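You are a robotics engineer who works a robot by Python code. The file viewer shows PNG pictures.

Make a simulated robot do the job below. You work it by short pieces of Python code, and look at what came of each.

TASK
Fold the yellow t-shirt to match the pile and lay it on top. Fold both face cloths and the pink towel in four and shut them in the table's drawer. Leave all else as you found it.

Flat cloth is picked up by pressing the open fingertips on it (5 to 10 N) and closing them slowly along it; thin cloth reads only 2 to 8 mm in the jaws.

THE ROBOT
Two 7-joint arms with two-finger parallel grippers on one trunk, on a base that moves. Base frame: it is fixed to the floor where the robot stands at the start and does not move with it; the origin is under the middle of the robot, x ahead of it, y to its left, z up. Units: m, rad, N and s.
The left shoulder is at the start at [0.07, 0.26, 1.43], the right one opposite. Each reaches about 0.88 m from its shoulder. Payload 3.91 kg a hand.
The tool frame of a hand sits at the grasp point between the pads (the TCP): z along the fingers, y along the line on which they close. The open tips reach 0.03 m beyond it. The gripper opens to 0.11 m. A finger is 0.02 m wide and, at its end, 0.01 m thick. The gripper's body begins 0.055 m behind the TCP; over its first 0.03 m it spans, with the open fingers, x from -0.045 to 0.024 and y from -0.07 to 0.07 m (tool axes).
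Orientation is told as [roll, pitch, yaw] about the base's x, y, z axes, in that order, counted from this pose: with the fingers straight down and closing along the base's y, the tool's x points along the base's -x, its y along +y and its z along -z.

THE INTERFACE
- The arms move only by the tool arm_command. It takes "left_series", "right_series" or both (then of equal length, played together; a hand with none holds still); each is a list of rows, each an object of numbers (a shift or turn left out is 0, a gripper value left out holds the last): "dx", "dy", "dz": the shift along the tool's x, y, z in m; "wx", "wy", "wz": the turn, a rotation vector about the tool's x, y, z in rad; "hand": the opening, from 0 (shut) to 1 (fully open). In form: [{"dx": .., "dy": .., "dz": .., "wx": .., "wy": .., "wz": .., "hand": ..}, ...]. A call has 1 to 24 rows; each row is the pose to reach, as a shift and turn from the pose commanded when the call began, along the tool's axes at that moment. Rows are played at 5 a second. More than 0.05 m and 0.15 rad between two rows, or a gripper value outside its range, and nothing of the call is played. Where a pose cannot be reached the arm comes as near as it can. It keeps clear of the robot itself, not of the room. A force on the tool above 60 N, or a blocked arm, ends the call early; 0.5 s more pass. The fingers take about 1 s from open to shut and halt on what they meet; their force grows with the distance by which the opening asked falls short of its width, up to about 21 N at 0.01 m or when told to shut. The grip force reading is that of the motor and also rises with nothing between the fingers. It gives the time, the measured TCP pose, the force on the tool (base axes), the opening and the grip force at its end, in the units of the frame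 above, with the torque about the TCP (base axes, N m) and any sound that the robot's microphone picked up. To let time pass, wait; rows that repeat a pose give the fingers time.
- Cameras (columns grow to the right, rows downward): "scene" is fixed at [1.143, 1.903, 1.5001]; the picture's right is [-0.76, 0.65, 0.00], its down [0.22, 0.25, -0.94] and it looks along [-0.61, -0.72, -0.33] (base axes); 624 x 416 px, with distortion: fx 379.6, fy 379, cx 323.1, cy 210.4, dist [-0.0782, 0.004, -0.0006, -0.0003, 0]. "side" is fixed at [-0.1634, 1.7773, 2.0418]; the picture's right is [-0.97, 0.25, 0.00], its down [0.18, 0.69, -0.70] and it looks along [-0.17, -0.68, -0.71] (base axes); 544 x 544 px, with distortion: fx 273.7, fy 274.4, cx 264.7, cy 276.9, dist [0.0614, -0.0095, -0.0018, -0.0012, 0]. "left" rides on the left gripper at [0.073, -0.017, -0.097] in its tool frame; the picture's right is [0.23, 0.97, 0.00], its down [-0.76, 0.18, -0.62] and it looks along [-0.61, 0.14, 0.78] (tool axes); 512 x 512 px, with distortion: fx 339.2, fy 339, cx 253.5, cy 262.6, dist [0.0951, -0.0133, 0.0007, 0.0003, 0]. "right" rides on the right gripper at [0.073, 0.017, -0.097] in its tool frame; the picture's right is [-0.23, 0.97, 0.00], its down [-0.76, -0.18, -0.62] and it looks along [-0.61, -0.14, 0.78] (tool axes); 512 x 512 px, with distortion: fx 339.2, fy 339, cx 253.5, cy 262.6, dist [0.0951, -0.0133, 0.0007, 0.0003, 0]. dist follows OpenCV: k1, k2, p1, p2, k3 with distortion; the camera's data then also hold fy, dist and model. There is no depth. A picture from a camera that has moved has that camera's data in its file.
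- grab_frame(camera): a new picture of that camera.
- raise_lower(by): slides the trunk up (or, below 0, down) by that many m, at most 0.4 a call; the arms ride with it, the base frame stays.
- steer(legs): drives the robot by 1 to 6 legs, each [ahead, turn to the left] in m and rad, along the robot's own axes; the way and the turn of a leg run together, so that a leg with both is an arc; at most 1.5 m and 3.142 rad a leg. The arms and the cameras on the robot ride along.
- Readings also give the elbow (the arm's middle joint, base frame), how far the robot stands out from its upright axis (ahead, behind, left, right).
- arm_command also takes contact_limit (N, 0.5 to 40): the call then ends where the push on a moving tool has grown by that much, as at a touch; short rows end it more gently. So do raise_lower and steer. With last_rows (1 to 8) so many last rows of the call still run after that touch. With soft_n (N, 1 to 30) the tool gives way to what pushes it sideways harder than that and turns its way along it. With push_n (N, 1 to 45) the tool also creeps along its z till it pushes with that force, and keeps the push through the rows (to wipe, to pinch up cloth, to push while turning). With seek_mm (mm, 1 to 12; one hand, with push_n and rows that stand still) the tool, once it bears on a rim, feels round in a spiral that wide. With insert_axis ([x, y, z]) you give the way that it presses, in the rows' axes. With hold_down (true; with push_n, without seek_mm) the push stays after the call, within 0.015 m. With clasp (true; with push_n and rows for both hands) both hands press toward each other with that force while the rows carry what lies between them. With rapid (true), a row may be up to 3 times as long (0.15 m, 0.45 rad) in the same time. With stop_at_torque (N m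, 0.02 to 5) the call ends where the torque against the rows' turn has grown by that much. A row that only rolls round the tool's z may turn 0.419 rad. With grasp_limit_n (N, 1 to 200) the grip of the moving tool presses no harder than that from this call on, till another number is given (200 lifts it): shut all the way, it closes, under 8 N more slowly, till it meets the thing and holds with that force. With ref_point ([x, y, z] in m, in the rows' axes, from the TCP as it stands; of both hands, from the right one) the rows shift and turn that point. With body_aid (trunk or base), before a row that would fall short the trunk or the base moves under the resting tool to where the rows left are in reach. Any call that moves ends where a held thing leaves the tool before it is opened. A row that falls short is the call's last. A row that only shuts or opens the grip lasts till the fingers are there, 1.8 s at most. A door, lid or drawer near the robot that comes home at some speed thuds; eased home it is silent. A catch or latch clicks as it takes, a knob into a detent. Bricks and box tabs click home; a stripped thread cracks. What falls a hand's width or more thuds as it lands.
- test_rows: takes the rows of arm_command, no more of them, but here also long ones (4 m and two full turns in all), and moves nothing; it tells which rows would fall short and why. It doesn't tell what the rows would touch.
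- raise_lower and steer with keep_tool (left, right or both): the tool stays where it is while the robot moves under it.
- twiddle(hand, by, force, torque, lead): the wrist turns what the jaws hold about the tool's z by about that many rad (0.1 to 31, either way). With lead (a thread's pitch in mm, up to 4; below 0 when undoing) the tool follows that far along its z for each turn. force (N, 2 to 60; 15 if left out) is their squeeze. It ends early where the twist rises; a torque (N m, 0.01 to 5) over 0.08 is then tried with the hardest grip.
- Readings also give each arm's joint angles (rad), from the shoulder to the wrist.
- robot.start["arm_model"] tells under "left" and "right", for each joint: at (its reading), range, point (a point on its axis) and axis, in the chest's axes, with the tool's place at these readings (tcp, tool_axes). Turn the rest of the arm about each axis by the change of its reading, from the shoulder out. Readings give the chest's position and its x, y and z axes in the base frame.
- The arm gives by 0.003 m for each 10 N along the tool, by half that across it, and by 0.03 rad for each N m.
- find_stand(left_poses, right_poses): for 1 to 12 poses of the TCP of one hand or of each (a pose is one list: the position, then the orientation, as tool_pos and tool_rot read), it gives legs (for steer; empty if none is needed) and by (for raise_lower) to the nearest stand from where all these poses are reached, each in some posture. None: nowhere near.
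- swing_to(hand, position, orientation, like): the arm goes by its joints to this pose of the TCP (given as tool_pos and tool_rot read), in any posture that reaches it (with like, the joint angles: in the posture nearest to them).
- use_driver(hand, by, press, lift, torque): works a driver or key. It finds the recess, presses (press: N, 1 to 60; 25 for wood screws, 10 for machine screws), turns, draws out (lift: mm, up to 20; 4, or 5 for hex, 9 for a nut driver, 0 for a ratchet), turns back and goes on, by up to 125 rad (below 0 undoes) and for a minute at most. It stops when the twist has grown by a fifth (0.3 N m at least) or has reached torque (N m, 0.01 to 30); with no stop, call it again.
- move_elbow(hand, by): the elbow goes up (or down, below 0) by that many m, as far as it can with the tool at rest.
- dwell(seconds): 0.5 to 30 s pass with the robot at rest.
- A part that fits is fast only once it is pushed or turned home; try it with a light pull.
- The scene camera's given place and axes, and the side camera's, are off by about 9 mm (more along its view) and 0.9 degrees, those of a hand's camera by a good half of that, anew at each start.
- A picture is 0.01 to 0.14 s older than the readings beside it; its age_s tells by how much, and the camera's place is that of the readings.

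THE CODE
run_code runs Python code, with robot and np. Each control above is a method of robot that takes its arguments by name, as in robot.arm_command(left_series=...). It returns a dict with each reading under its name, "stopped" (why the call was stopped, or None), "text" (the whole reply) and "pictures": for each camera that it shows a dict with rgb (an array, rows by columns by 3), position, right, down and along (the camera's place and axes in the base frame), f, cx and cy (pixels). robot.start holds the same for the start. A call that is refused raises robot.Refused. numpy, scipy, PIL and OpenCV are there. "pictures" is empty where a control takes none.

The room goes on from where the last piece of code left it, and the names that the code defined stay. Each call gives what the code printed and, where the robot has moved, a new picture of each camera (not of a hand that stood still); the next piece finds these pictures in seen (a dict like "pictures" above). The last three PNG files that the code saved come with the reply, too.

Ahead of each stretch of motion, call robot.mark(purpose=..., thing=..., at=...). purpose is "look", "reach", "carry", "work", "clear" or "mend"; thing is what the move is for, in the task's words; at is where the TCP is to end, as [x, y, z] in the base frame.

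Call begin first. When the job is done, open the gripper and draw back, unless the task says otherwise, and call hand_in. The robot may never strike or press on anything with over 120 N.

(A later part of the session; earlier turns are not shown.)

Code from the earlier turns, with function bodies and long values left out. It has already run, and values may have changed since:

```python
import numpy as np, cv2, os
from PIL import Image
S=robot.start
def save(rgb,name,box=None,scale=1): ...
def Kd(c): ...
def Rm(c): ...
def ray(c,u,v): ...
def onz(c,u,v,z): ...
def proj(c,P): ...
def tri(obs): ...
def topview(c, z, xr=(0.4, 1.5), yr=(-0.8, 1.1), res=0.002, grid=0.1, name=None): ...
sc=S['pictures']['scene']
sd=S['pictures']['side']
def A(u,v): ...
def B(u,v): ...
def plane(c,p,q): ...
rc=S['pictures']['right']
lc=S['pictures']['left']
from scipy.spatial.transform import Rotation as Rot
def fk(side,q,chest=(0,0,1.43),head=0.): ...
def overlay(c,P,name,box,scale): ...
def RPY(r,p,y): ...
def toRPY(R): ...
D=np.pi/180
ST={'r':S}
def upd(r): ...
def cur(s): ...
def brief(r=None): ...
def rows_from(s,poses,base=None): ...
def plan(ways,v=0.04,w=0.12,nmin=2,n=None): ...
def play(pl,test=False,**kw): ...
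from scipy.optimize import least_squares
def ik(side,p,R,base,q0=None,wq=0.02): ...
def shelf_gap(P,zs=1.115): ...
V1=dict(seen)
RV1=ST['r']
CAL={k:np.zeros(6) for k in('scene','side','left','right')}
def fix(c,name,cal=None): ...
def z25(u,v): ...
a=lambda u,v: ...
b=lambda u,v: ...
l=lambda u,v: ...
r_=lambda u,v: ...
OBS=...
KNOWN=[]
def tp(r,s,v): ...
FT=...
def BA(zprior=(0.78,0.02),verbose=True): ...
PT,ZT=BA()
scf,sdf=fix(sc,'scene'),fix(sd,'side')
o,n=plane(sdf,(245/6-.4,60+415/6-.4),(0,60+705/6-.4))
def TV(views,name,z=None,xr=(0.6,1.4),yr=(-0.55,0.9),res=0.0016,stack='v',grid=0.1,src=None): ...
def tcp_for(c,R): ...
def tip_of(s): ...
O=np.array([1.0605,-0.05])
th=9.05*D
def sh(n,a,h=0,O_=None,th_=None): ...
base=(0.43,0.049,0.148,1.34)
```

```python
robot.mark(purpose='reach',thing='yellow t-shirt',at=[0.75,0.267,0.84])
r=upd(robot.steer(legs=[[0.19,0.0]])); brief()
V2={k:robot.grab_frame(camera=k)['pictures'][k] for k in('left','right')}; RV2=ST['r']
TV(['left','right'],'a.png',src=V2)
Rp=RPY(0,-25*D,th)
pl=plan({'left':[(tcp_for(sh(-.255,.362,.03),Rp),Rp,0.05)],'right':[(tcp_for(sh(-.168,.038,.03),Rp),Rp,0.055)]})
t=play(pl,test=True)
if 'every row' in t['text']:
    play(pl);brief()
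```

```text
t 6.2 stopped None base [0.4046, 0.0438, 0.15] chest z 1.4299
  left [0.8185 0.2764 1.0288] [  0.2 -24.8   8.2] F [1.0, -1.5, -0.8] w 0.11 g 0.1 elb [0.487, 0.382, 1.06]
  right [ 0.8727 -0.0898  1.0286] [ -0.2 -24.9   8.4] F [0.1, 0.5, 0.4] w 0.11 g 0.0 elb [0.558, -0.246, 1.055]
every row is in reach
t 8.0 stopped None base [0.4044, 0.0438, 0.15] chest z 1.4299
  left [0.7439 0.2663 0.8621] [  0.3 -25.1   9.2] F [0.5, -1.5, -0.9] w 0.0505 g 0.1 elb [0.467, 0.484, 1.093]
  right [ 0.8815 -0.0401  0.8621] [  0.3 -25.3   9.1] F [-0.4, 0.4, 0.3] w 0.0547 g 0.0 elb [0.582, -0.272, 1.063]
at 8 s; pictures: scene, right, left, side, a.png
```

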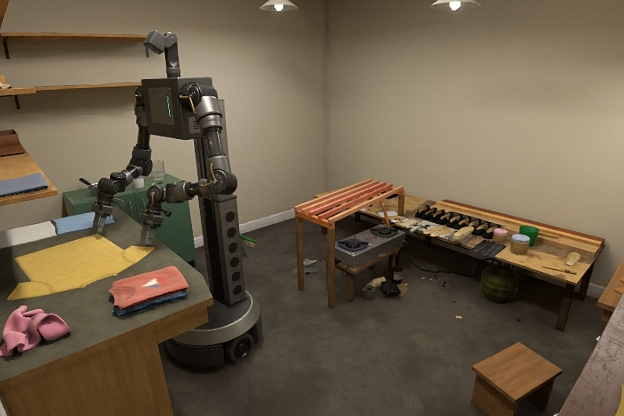

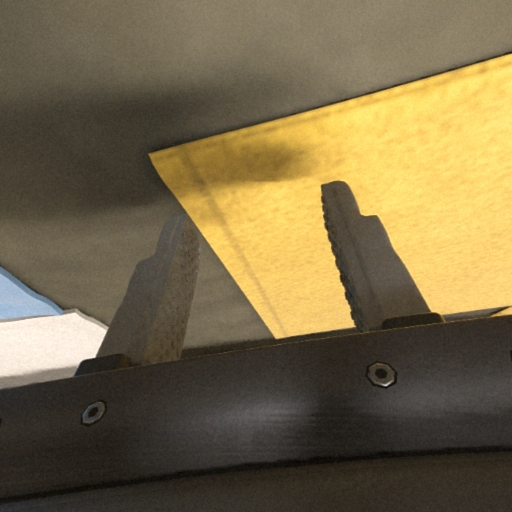

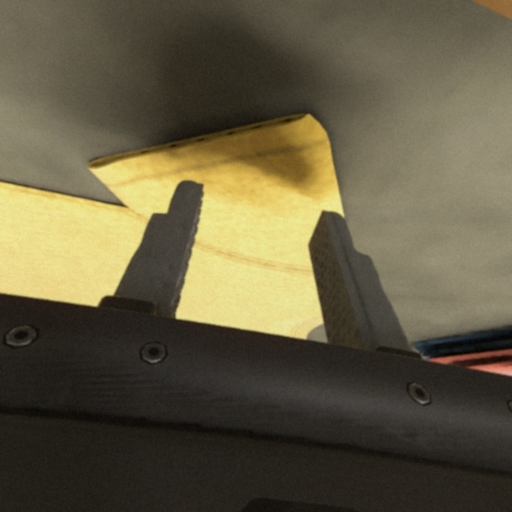

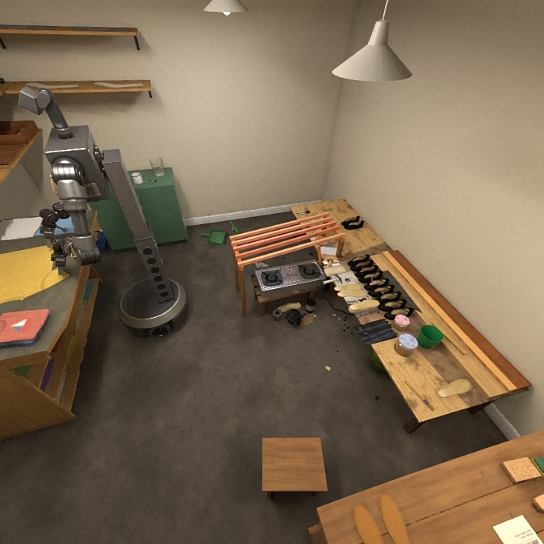

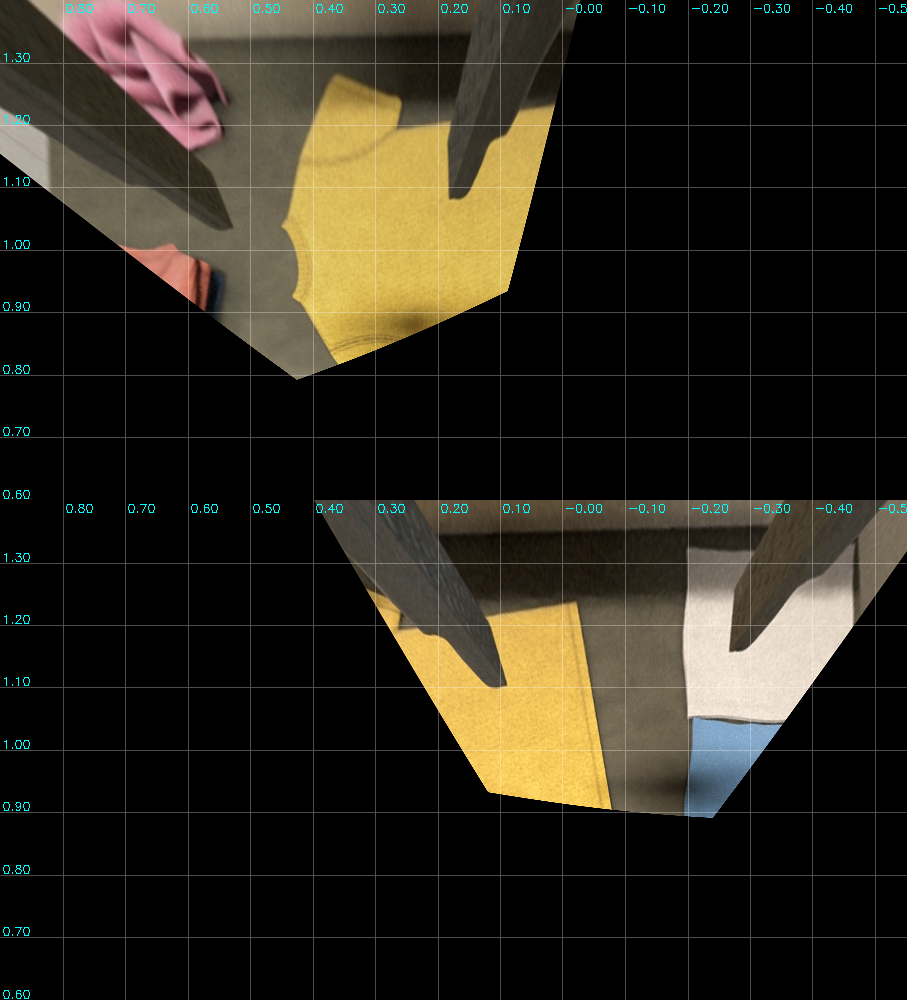

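```python
V3=dict(seen);RV3=ST['r']
print(tri([(fix(V3['right'],'right'),148,153),(fix(V1['right'],'right'),*z25(701,408))]),onz(fix(V3['right'],'right'),148,153,ZT+.002))
print(tri([(fix(V3['left'],'left'),88,164),(fix(V1['left'],'left'),*z25(421,306))]),onz(fix(V3['left'],'left'),88,164,ZT+.002))
def near(name='a.png',sides=('left','right'),half=0.09,res=0.0004,z=None,src=None,ctr=None):
    src=src or seen; ims=[]
    for s in sides:
        c=tip_of(s) if ctr is None else ctr[s]; p,R=cur(s); w=ST['r'][s+'_grip_width']
        xr=(c[0]-half,c[0]+half);yr=(c[1]-half,c[1]+half)
        im=topview(fix(src[s],s),ZT+0.002 if z is None else z,xr,yr,res,0.02)
        yv=R[:2,1]/np.linalg.norm(R[:2,1]);xv=np.array([yv[1],-yv[0]])
        for sg in(-1,1):
            q=[c[:2]+sg*yv*(w/2+d)+xv*e for d,e in((0,-.008),(0,.008),(.01,.008),(.01,-.008))]
            cv2.polylines(im,[np.array([[(yr[1]-a[1])/res,(xr[1]-a[0])/res] for a in q]).astype(np.int32)],True,(255,0,0),1)
        n=int(2*half/res)-1; ims.append(im[:n,:n])
    Image.fromarray(np.hstack(ims)).save(name)
near()
```

```text
(array([ 0.88245636, -0.08111898,  0.80279106]), [0.0002, 0.0002]) [ 0.88298778 -0.08129676  0.80256497]
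(array([0.80542254, 0.18797103, 0.80033245]), [0.0006, 0.0006]) [0.80165367 0.18839444 0.80256497]
at 8 s; pictures: a.png
```

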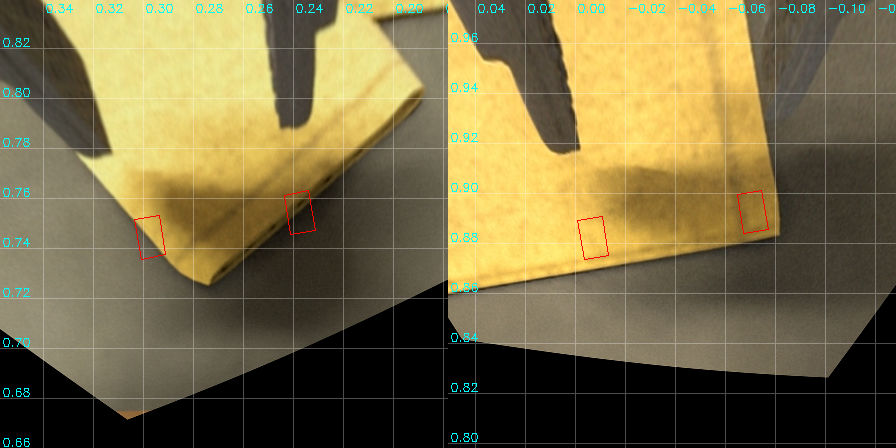

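```python
def press(sides,N=7,n=4):
    r=upd(robot.arm_command(**{s+'_series':[{} if False else dict(dx=0.) for _ in range(n)] for s in sides},push_n=N))
    print('press:',r['stopped'],[(s,tip_of(s).round(4),r[s+'_contact_force']) for s in sides]); return r
def pinch(sides,N=7,n=7,shift=None):
    ser={}
    for s in sides:
        h0=ST['r'][s+'_grip_width']/0.11; R=cur(s)[1]
        sv=R.T@np.array(shift[s]) if shift and s in shift else np.zeros(3)
        fr=list(np.arange(1,n+1)/n)+[1,1]
        ser[s+'_series']=[dict(hand=float(h0*(1-f)),dx=float(sv[0]*f),dy=float(sv[1]*f),dz=float(sv[2]*f)) for f in fr]
    r=upd(robot.arm_command(**ser,push_n=N))
    print('pinch:',r['stopped'],[(s,tip_of(s).round(4),r[s+'_contact_force'],r[s+'_grip_width'],r[s+'_grasp_force']) for s in sides]); return r
pl=plan({'left':[(tcp_for(sh(-.245,.362,.007),Rp),Rp,None)],'right':[(tcp_for(sh(-.168,.036,.007),Rp),Rp,None)]},n=3)
play(pl)
r=press(['left','right']); print(r['text'])
```

```text
press: None [('left', array([0.7647, 0.2689, 0.803 ]), [-2.7, -1.2, 7.6]), ('right', array([ 0.8909, -0.0408,  0.8028]), [-0.1, -0.1, 4.6])]
t: 10.1
left_tool_pos: [0.7593, 0.2683, 0.8336]
left_tool_rot: [-0.007, -0.438, 0.157]
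left_contact_force: [-2.7, -1.2, 7.6]
left_mean force: [-0.18, -1.47, 1.59]
left_wrist_torque: [0.31, 0.07, 0.12]
left_grip_width: 0.0505
left_grasp_force: 0.1
left_joint angles: [0.098, 0.475, -1.005, 1.744, 0.122, -1.164, 0.969]
left_elbow: [0.465, 0.466, 1.085]
right_tool_pos: [0.8855, -0.0416, 0.8334]
right_tool_rot: [-0.002, -0.436, 0.161]
right_contact_force: [-0.1, -0.1, 4.6]
right_mean force: [-0.15, 0.33, 1.45]
right_wrist_torque: [-0.12, 0.01, -0.03]
right_grip_width: 0.0547
right_grasp_force: 0.0
right_joint angles: [0.105, 0.239, -0.682, 1.545, 0.068, -1.138, 0.644]
right_elbow: [0.586, -0.265, 1.063]
left joints allow a turn about the tool's z of: [5.934, -2.269]
right joints allow a turn about the tool's z of: [1.396, -5.934]
trunk travel left (down, up): [-0.94, 0.0]
robot x, y, heading: [0.4044, 0.0438, 0.15]
stands out: [0.48, 0.28, 0.49, 0.41]
chest position: [0.4045, 0.0427, 1.4302]
chest axes: [[0.9891, 0.1472, 0.0014], [-0.1472, 0.9891, 0.0], [-0.0014, -0.0003, 1.0]]
at 10 s; pictures: scene, right, left, side
```

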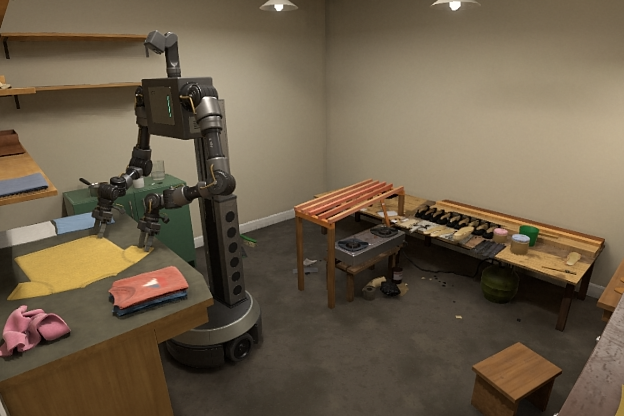

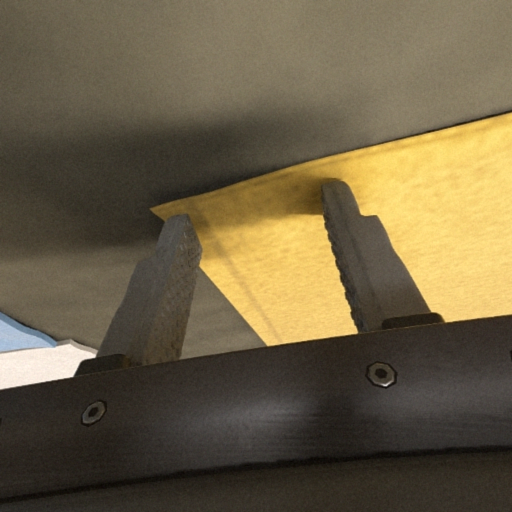

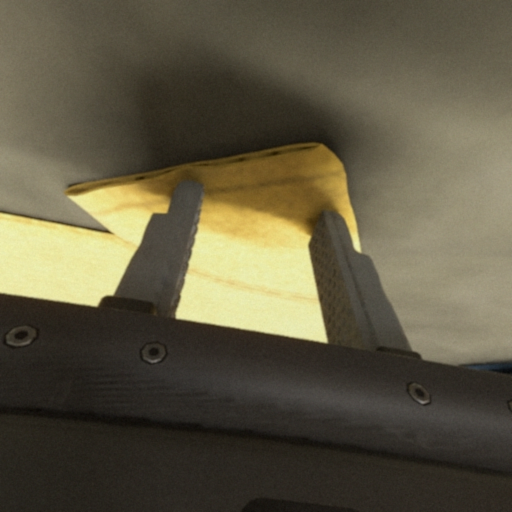

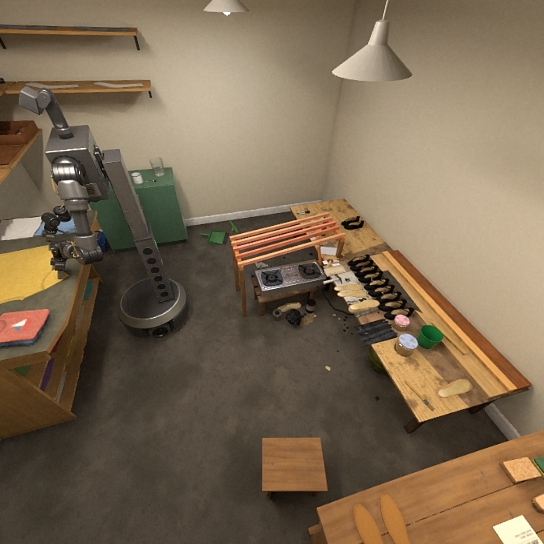

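```python
av=np.array([-np.sin(th),np.cos(th),0]); nv=np.array([np.cos(th),np.sin(th),0])
r=pinch(['left','right'],shift={'right':0.008*av,'left':-0.004*av}); brief()
```

```text
pinch: None [('left', array([0.7668, 0.2648, 0.803 ]), [0.2, -1.6, 9.0], 0.0045, 18.2), ('right', array([ 0.891 , -0.0337,  0.8027]), [0.2, -1.6, 8.1], 0.0039, 15.4)]
t 12.2 stopped None base [0.4044, 0.0438, 0.15] chest z 1.43
  left [0.7612 0.264  0.8335] [ -0.2 -25.4   9.1] F [0.2, -1.6, 9.0] w 0.0045 g 18.2 elb [0.47, 0.465, 1.084]
  right [ 0.8856 -0.0345  0.8333] [  0.  -25.1   8.8] F [0.2, -1.6, 8.1] w 0.0039 g 15.4 elb [0.589, -0.26, 1.062]
at 12 s; pictures: scene, right, left, side
```

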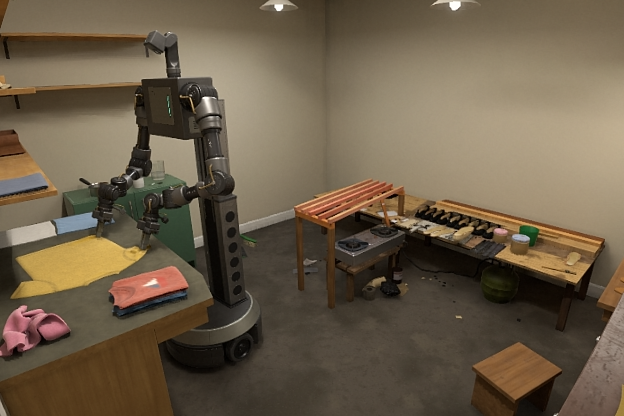

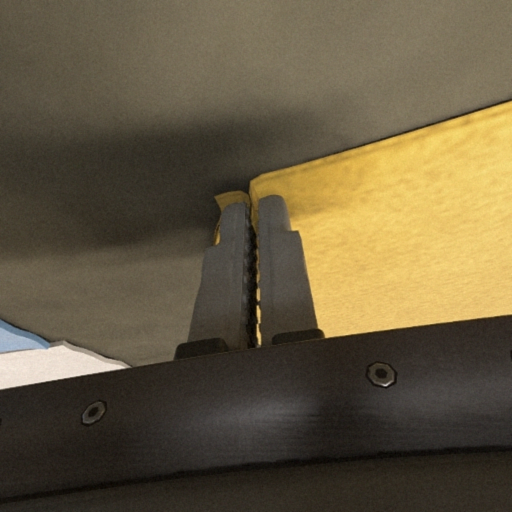

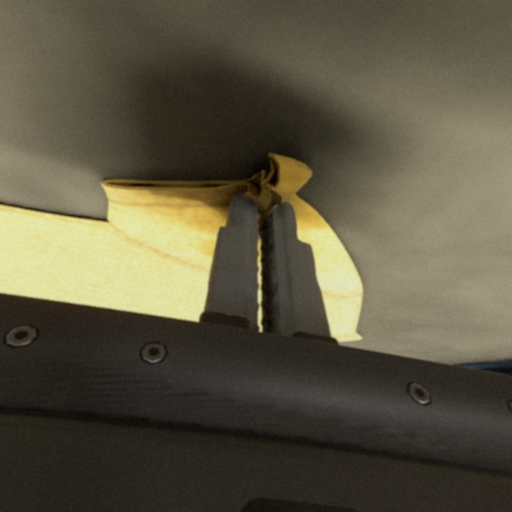

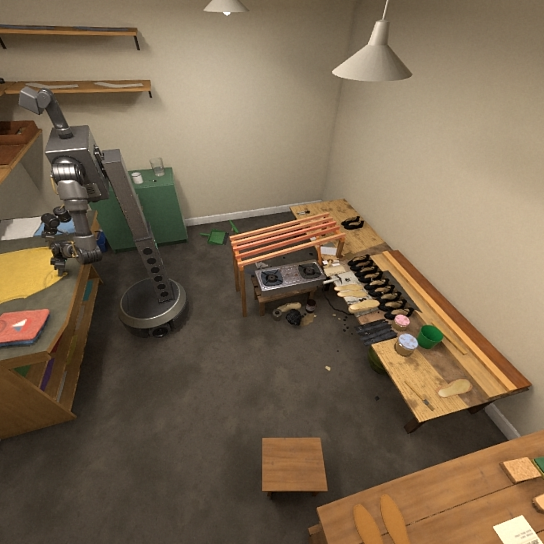

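```python
TV(['scene'],'b.png',xr=(0.55,1.35),yr=(-0.3,0.6),res=0.001)
tl,tr=tip_of('left'),tip_of('right')
Rd=RPY(0,-20*D,th)
up=np.array([0,0,1.])
W={'left':[(tcp_for(tl+0.012*up-0.02*nv-0.002*av,Rp),Rp,None),(tcp_for(tl+0.015*up-0.15*nv-0.002*av,Rd),Rd,None)],
   'right':[(tcp_for(tr+0.012*up-0.02*nv+0.002*av,Rp),Rp,None),(tcp_for(tr+0.012*up-0.15*nv+0.002*av,Rd),Rd,None)]}
pl=plan(W,v=0.02);print(len(pl['left']))
t=play(pl,test=True)
if 'every row' in t['text']:
    robot.mark(purpose='work',thing='yellow t-shirt',at=list(W['left'][-1][0]))
    play(pl);brief()
    def G(*ks): return {k:robot.grab_frame(camera=k)['pictures'][k] for k in (ks or ('scene','side','left','right'))}
    TV(['scene','side'],'a.png',xr=(0.55,1.35),yr=(-0.3,0.6),res=0.0012,src=G('scene','side'),stack='h')
```

```text
10
every row is in reach
t 14.7 stopped None base [0.4044, 0.0438, 0.15] chest z 1.4297
  left [0.6164 0.2397 0.8467] [ -0.1 -19.6   9. ] F [0.8, -1.7, -0.7] w 0.0044 g 17.8 elb [0.5, 0.5, 1.107]
  right [ 0.7403 -0.0552  0.8438] [ -0.4 -19.8   9.1] F [-0.1, 1.1, 0.2] w 0.0038 g 14.9 elb [0.549, -0.336, 1.076]
at 15 s; pictures: scene, right, left, side, b.png, a.png
```

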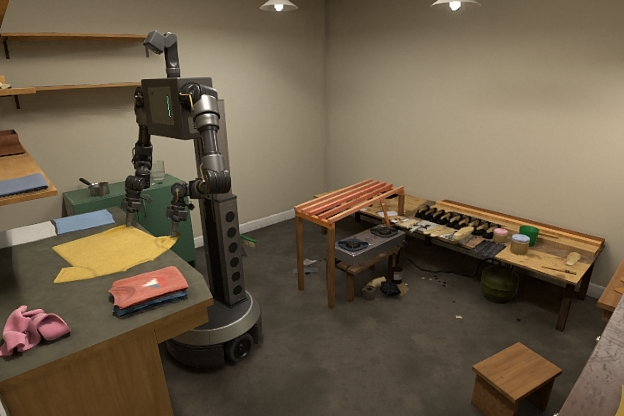

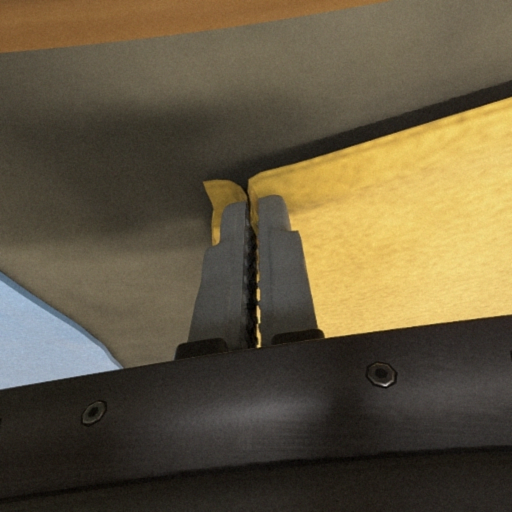

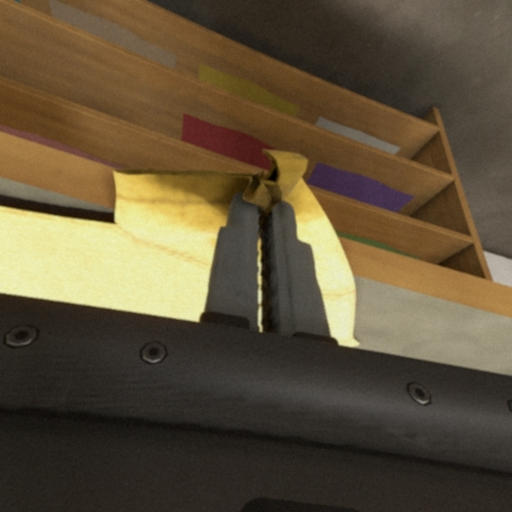

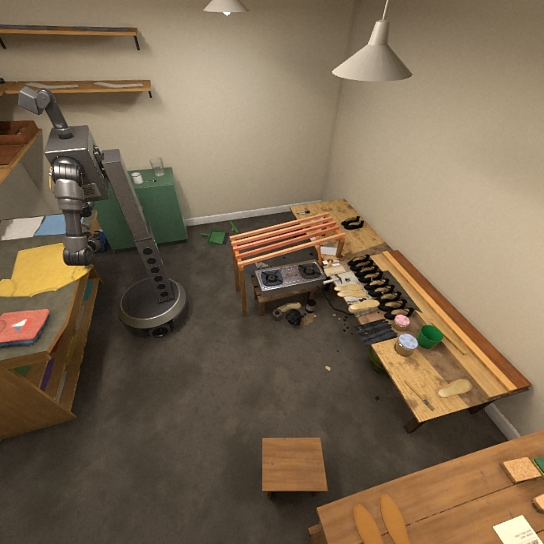

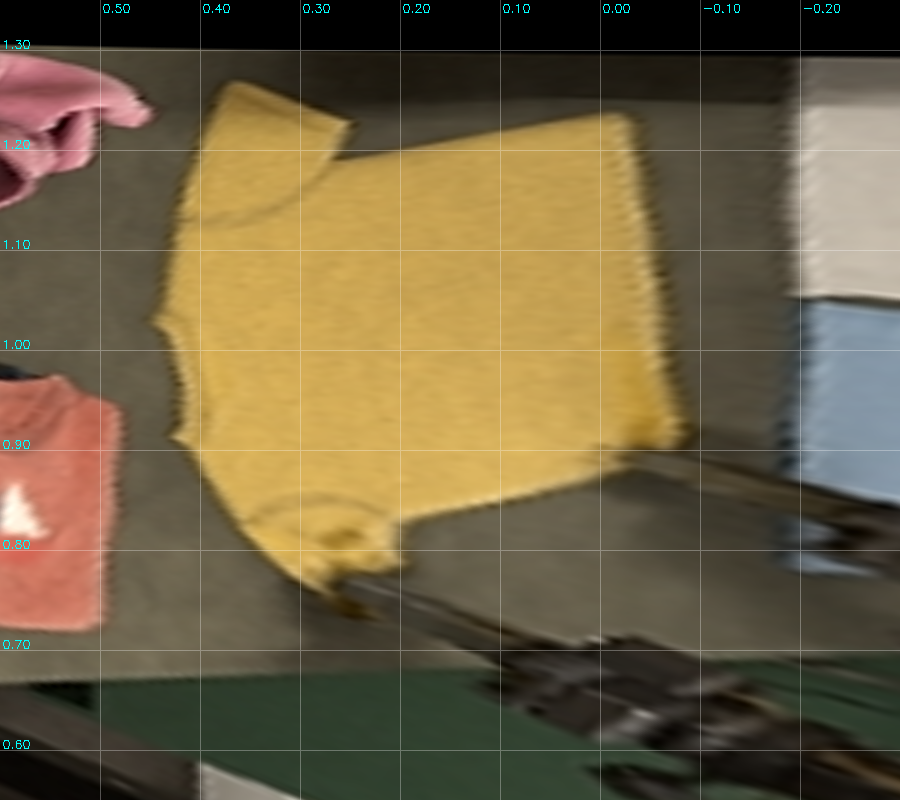

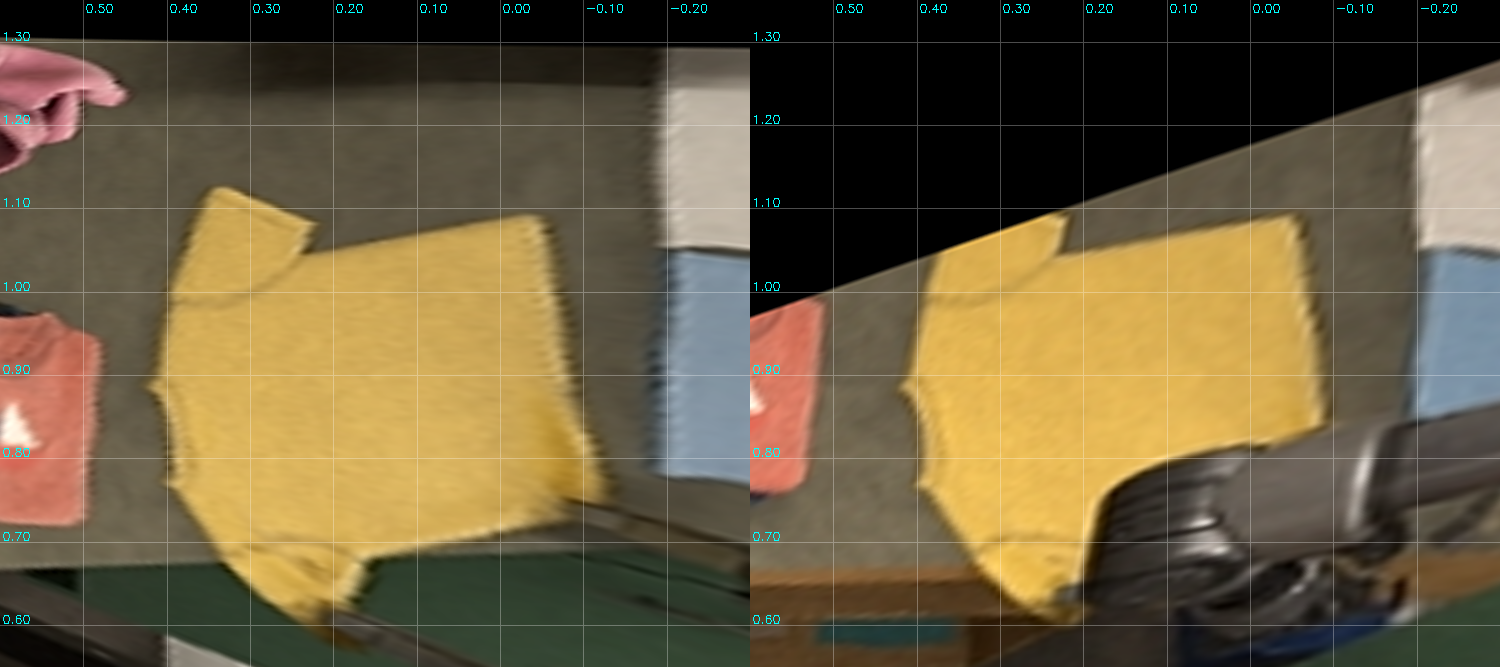

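```python
O=np.array([0.9145,-0.079]); th=10.0*D
av=np.array([-np.sin(th),np.cos(th),0]); nv=np.array([np.cos(th),np.sin(th),0])
def na(p): d=np.array(p)[:2]-O; return d@nv[:2],d@av[:2]
print(na(tip_of('left')),na(tip_of('right')))
def foldarc(s,nf,nend,pitches,hk=0.8,h0=0.012,h1=0.016,K=6,da=0):
    n0,a0=na(tip_of(s)); r=abs(n0-nf); W=[]
    for k in range(1,K+1):
        f=k/K; ph=np.pi*f
        n_=n0+(nend-n0)*(1-np.cos(ph))/2
        h=h0*(1-f)+h1*f+hk*r*np.sin(ph)
        R=RPY(0,np.interp(f,np.linspace(0,1,len(pitches)),pitches)*D,th)
        W.append((tcp_for(sh(n_,a0+da*f,h),R),R,None))
    return W
for pe in(15,10,5):
    pl=plan({'left':foldarc('left',-.097,0.018,[-20,-20,-18,-8,pe],hk=0.72),'right':foldarc('right',-.097,-0.05,[-20,-18,-12,-3,pe],hk=0.72)},v=0.025)
    print(pe,len(pl['left']));t=play(pl,test=True)
```

```text
(np.float64(-0.23570650544934488), np.float64(0.365518503158996)) (np.float64(-0.164776281183533), np.float64(0.05343683483632324))
15 18
every row is in reach
10 18
every row is in reach
5 18
every row is in reach
at 15 s; pictures: scene, side
```

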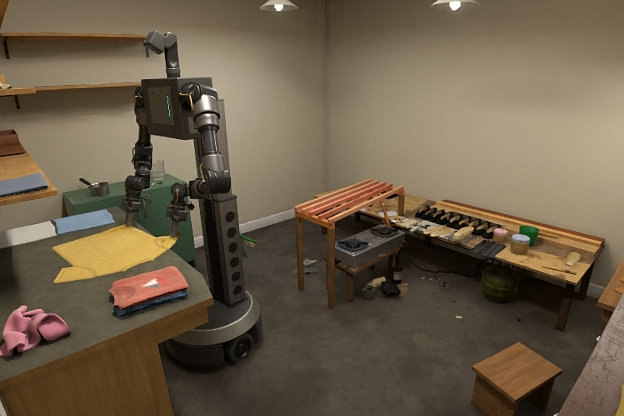

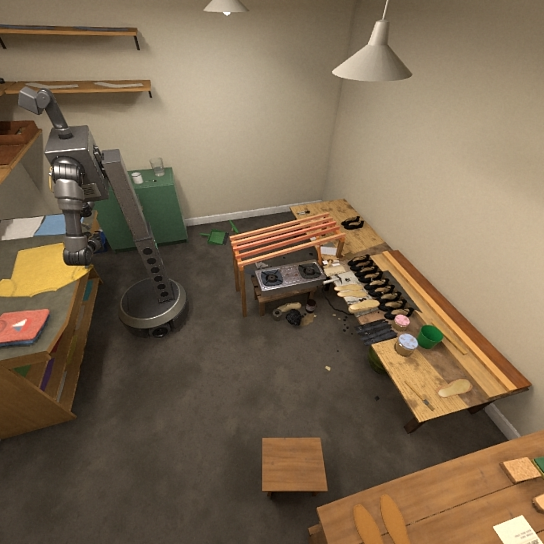

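```python
for pe in(28,22,15):
    pl=plan({'left':foldarc('left',-.097,0.018,[-20,-20,-18,-5,pe],hk=0.85,h1=0.02),'right':foldarc('right',-.097,-0.05,[-20,-18,-10,2,pe],hk=0.85,h1=0.02)},v=0.025)
    print(pe,len(pl['left']));t=play(pl,test=True)
    if 'every row' in t['text']:
        robot.mark(purpose='work',thing='yellow t-shirt',at=list(pl['left'][-1][0]))
        play(pl);brief();g=G('scene','side')
        TV(['scene','side'],'a.png',xr=(0.55,1.35),yr=(-0.3,0.6),res=0.0012,src=g,stack='h')
        save(g['scene']['rgb'],'b.png',(30,190,200,310),6)
        break
```

```text
28 20
every row is in reach
STOPPED stopped in row 18 (right hand): the arm was blocked (arm near the robot's body); the commanded pose is now the measured one
  miss left 0.0658 0.384
  miss right 0.035 0.304
t 20.6 stopped stopped in row 18 (right hand): the arm was blocked (arm near the robot's body); the commanded pose is now the measured one base [0.4044, 0.0438, 0.15] chest z 1.4303
  left [0.8467 0.2801 0.9097] [0.1 6.  9.7] F [-0.3, -0.2, 0.1] w 0.0044 g 17.1 elb [0.559, 0.297, 1.071]
  right [ 0.8433 -0.036   0.8797] [ 0.1 10.6 10. ] F [-0.1, 0.8, 0.4] w 0.0038 g 14.9 elb [0.594, -0.151, 1.063]
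at 21 s; pictures: scene, right, left, side, a.png, b.png
```

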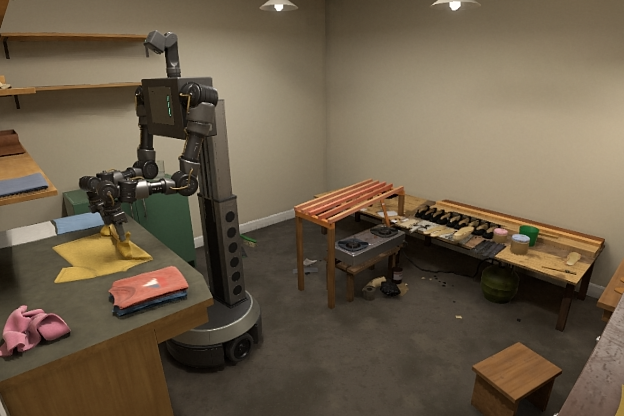

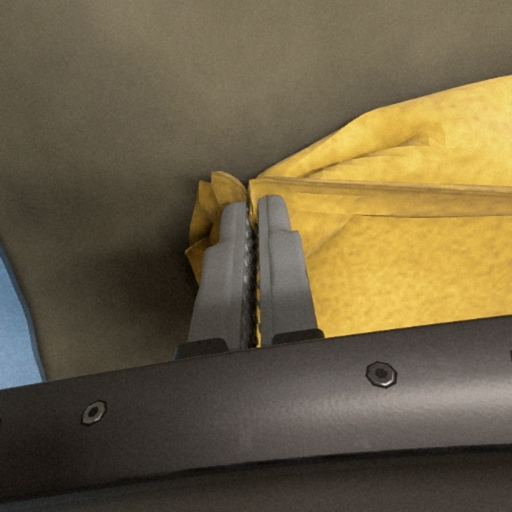

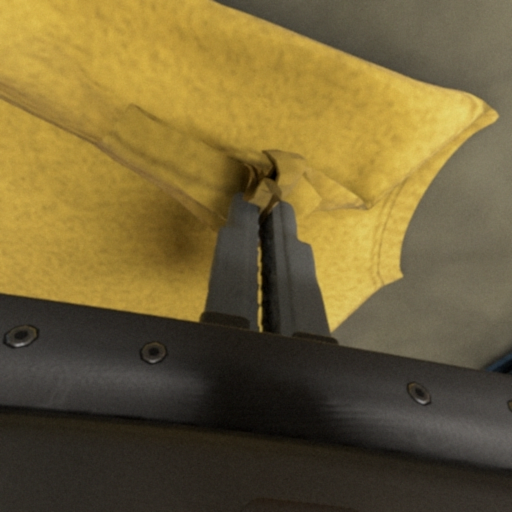

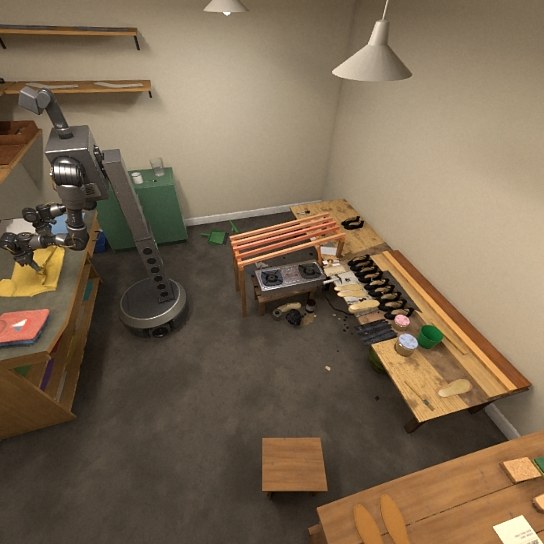

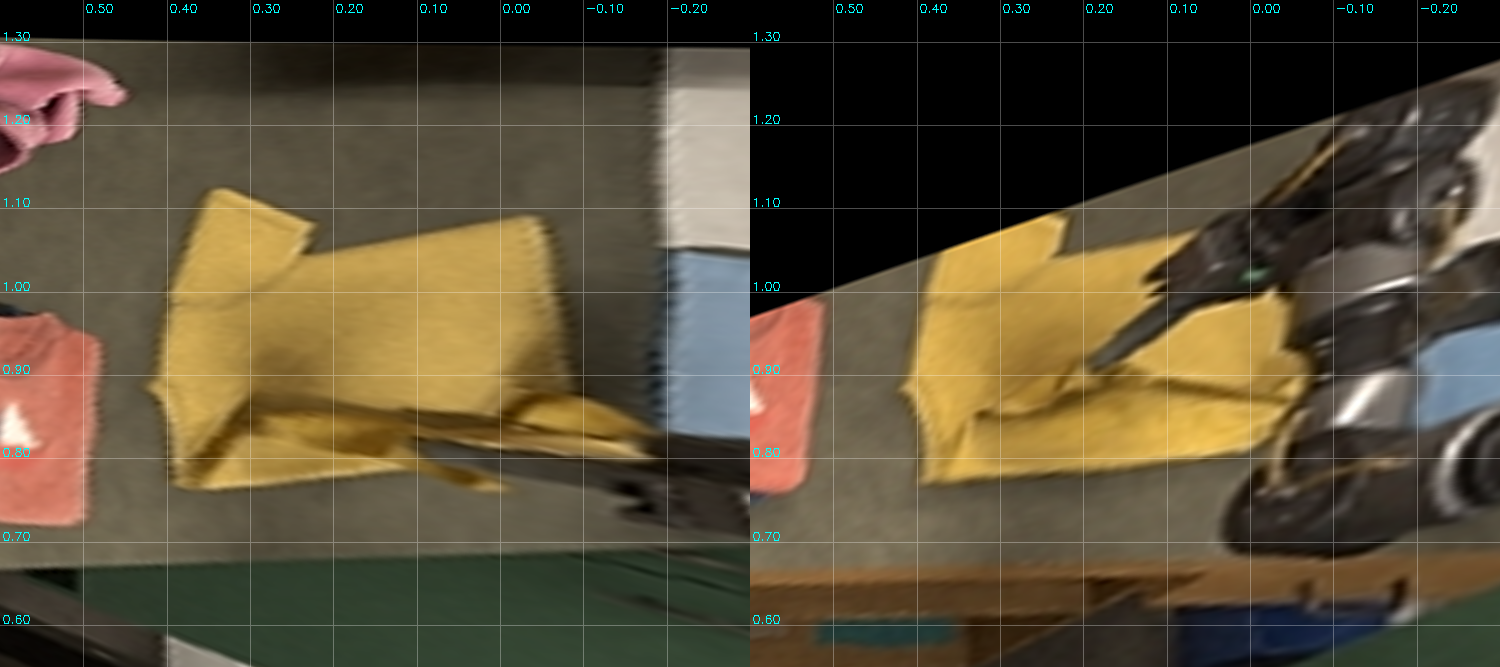

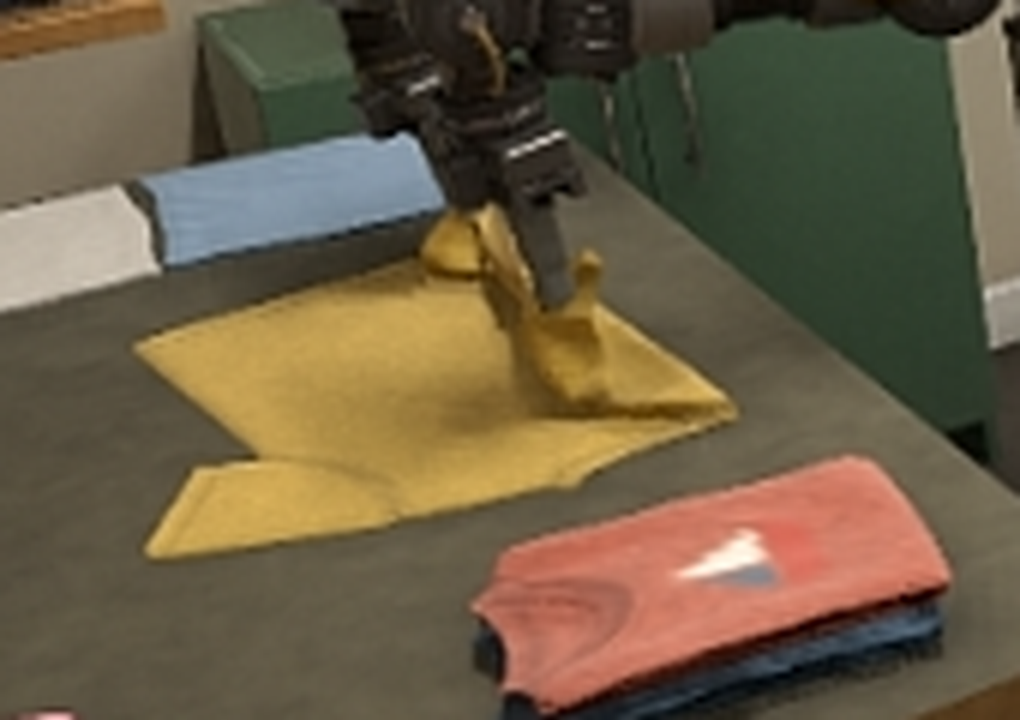

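```python
print(na(tip_of('left')),tip_of('left')[2]-ZT,na(tip_of('right')),tip_of('right')[2]-ZT)
def WP(pts):
    out=[]
    for n_,a_,h,pt in pts:
        R=RPY(0,pt*D,th); out.append((tcp_for(sh(n_,a_,h),R),R,None))
    return out
W={'left':WP([(-.078,.362,.145,-14),(-.135,.362,.105,-16),(-.085,.362,.098,-10),(-.035,.362,.055,0),(.008,.362,.018,8)]),
   'right':WP([(-.092,.058,.066,-6),(-.118,.060,.048,-8),(-.095,.060,.052,-4),(-.072,.060,.034,0),(-.050,.060,.016,4)])}
pl=plan(W,v=0.025);print(len(pl['left']));t=play(pl,test=True)
if 'every row' in t['text']:
    robot.mark(purpose='mend',thing='yellow t-shirt',at=list(pl['left'][-1][0]))
    play(pl);brief();g=G('scene','side')
    TV(['scene','side'],'a.png',xr=(0.55,1.35),yr=(-0.3,0.6),res=0.0012,src=g,stack='h')
    save(g['scene']['rgb'],'b.png',(30,190,200,310),6)
```

```text
(np.float64(-0.0019978881554735995), np.float64(0.3654644491867014)) 0.0787144700628194 (np.float64(-0.060306363619073246), np.float64(0.054771578922292785)) 0.04817542873878733
17
every row is in reach
t 25.1 stopped None base [0.4044, 0.0438, 0.15] chest z 1.4305
  left [0.8582 0.2782 0.8485] [ 0.   8.1 10. ] F [-0.5, 0.2, 0.8] w 0.0044 g 17.8 elb [0.577, 0.296, 1.078]
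  right [ 0.8555 -0.0289  0.8469] [ 0.   4.2 10. ] F [-0.5, 0.6, 0.7] w 0.0038 g 15.0 elb [0.59, -0.16, 1.061]
at 25 s; pictures: scene, right, left, side, a.png, b.png
```

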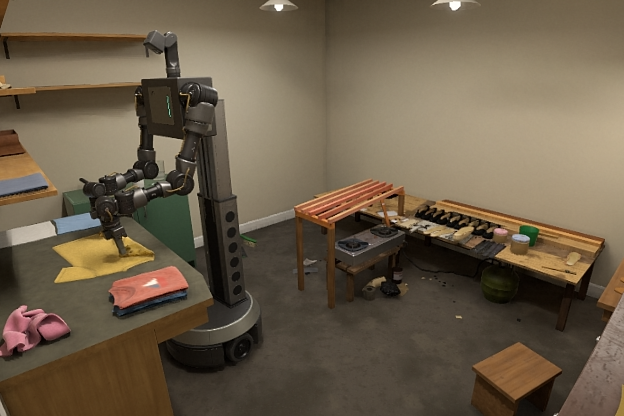

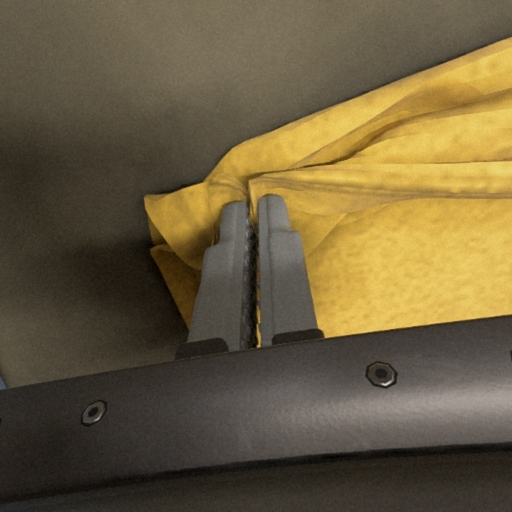

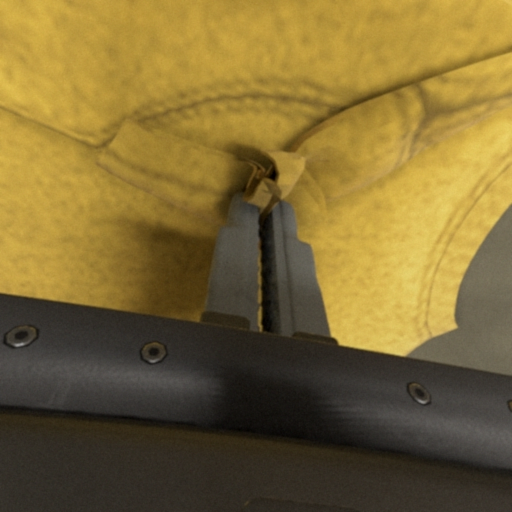

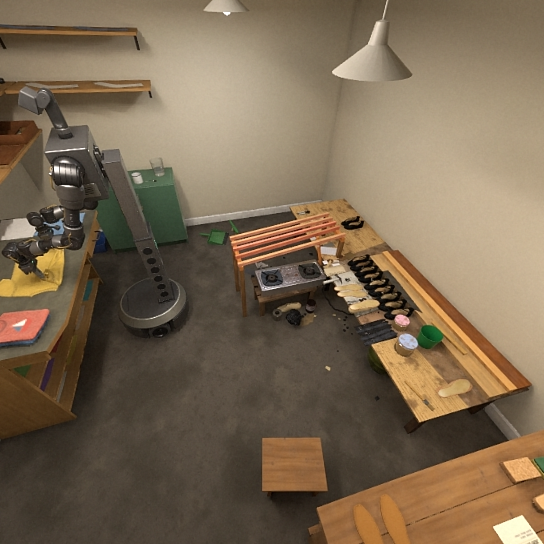

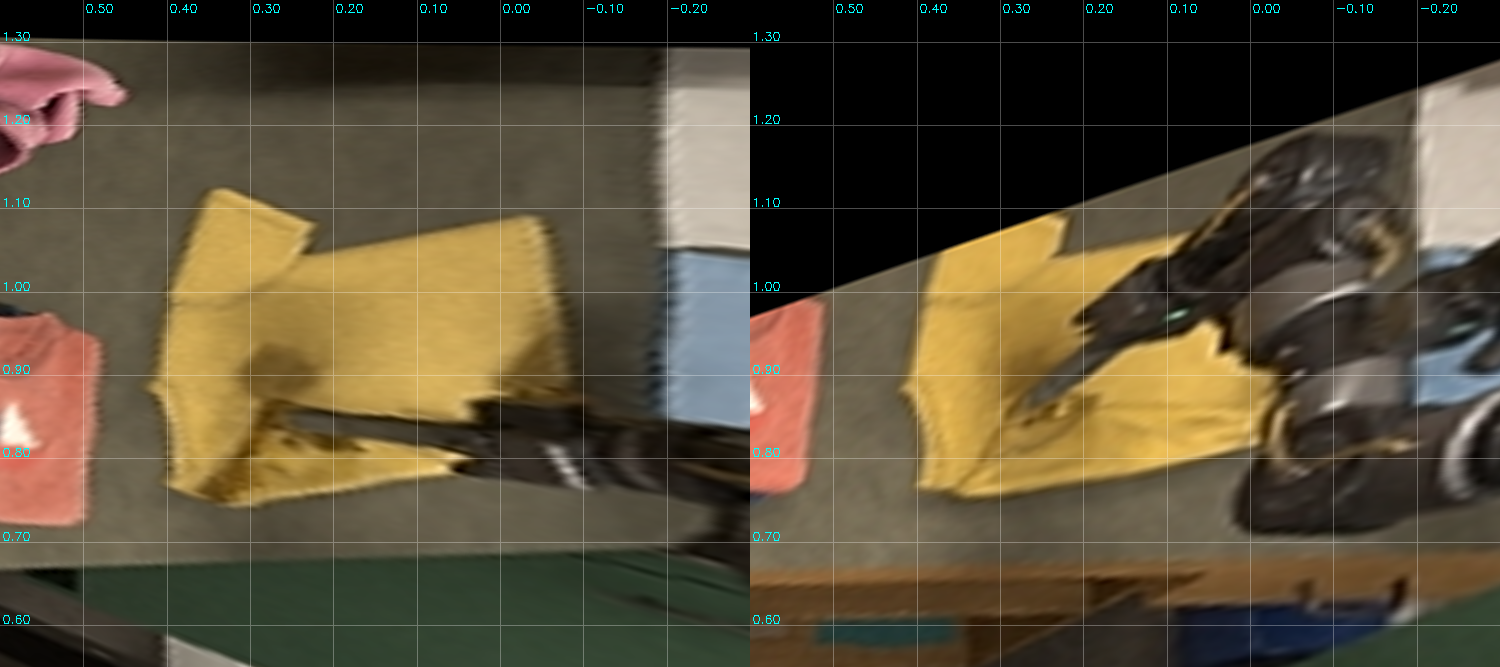

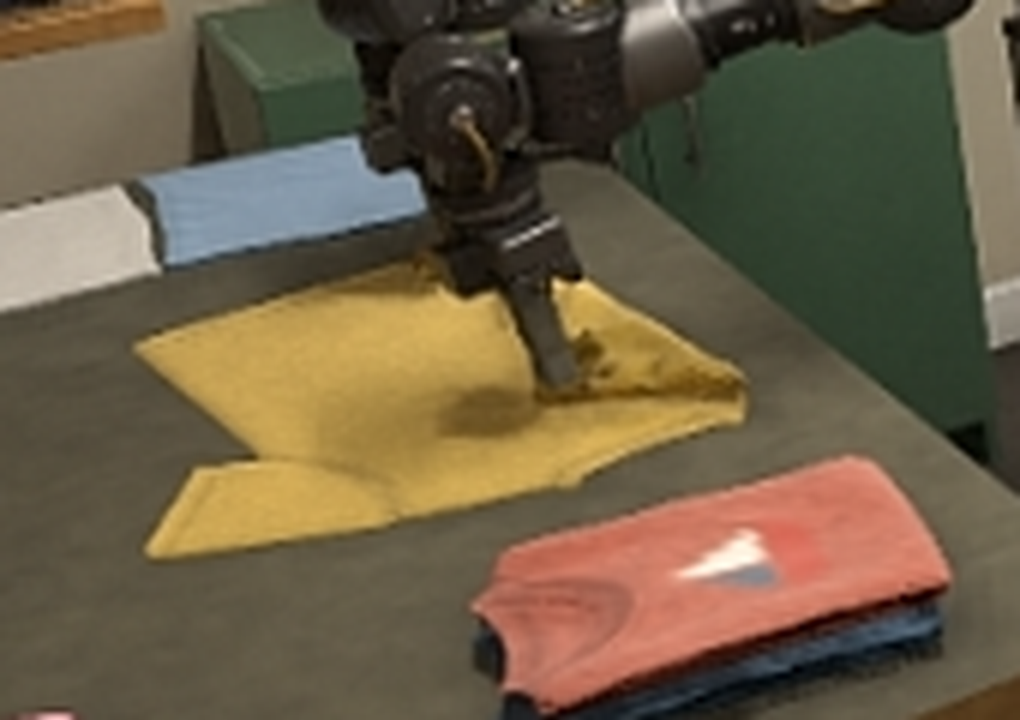

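```python
def release(sides,w=0.04,dz=0.0,n=3):
    ser={}
    for s in sides:
        R=cur(s)[1]; v=R.T@np.array([0,0,dz])
        ser[s+'_series']=[dict(hand=float(w/0.11*min(1,(i+1)/2)),dx=float(v[0]),dy=float(v[1]),dz=float(v[2])) for i in range(n)]
    return upd(robot.arm_command(**ser))
robot.mark(purpose='clear',thing='yellow t-shirt',at=list(sh(0.10,.36,.11)))
release(['left','right'],0.045,-0.004)
W={'left':WP([(.012,.362,.05,2),(.10,.362,.085,-20)]),'right':WP([(-.046,.06,.05,0),(.08,.04,.085,-20)])}
pl=plan(W);t=play(pl,test=True)
if 'every row' in t['text']:
    play(pl)
    robot.mark(purpose='reach',thing='yellow t-shirt',at=list(sh(0.25,.36,.03)))
    upd(robot.raise_lower(by=-0.17,keep_tool='both'));brief();g=G('scene','side')
    TV(['scene','side'],'a.png',xr=(0.55,1.35),yr=(-0.3,0.6),res=0.0012,src=g,stack='h')
    save(g['scene']['rgb'],'b.png',(30,190,200,310),6)
```

```text
every row is in reach
t 31.8 stopped None base [0.4044, 0.0438, 0.15] chest z 1.263
  left [0.9472 0.2945 0.917 ] [  0.2 -19.9  10. ] F [0.3, -1.3, -0.5] w 0.0444 g 0.0 elb [0.622, 0.319, 0.932]
  right [ 0.9837 -0.0262  0.916 ] [  0.  -19.9   9.9] F [-0.1, 0.4, 0.1] w 0.0452 g 0.1 elb [0.685, -0.155, 0.928]
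at 32 s; pictures: scene, right, left, side, a.png, b.png
```

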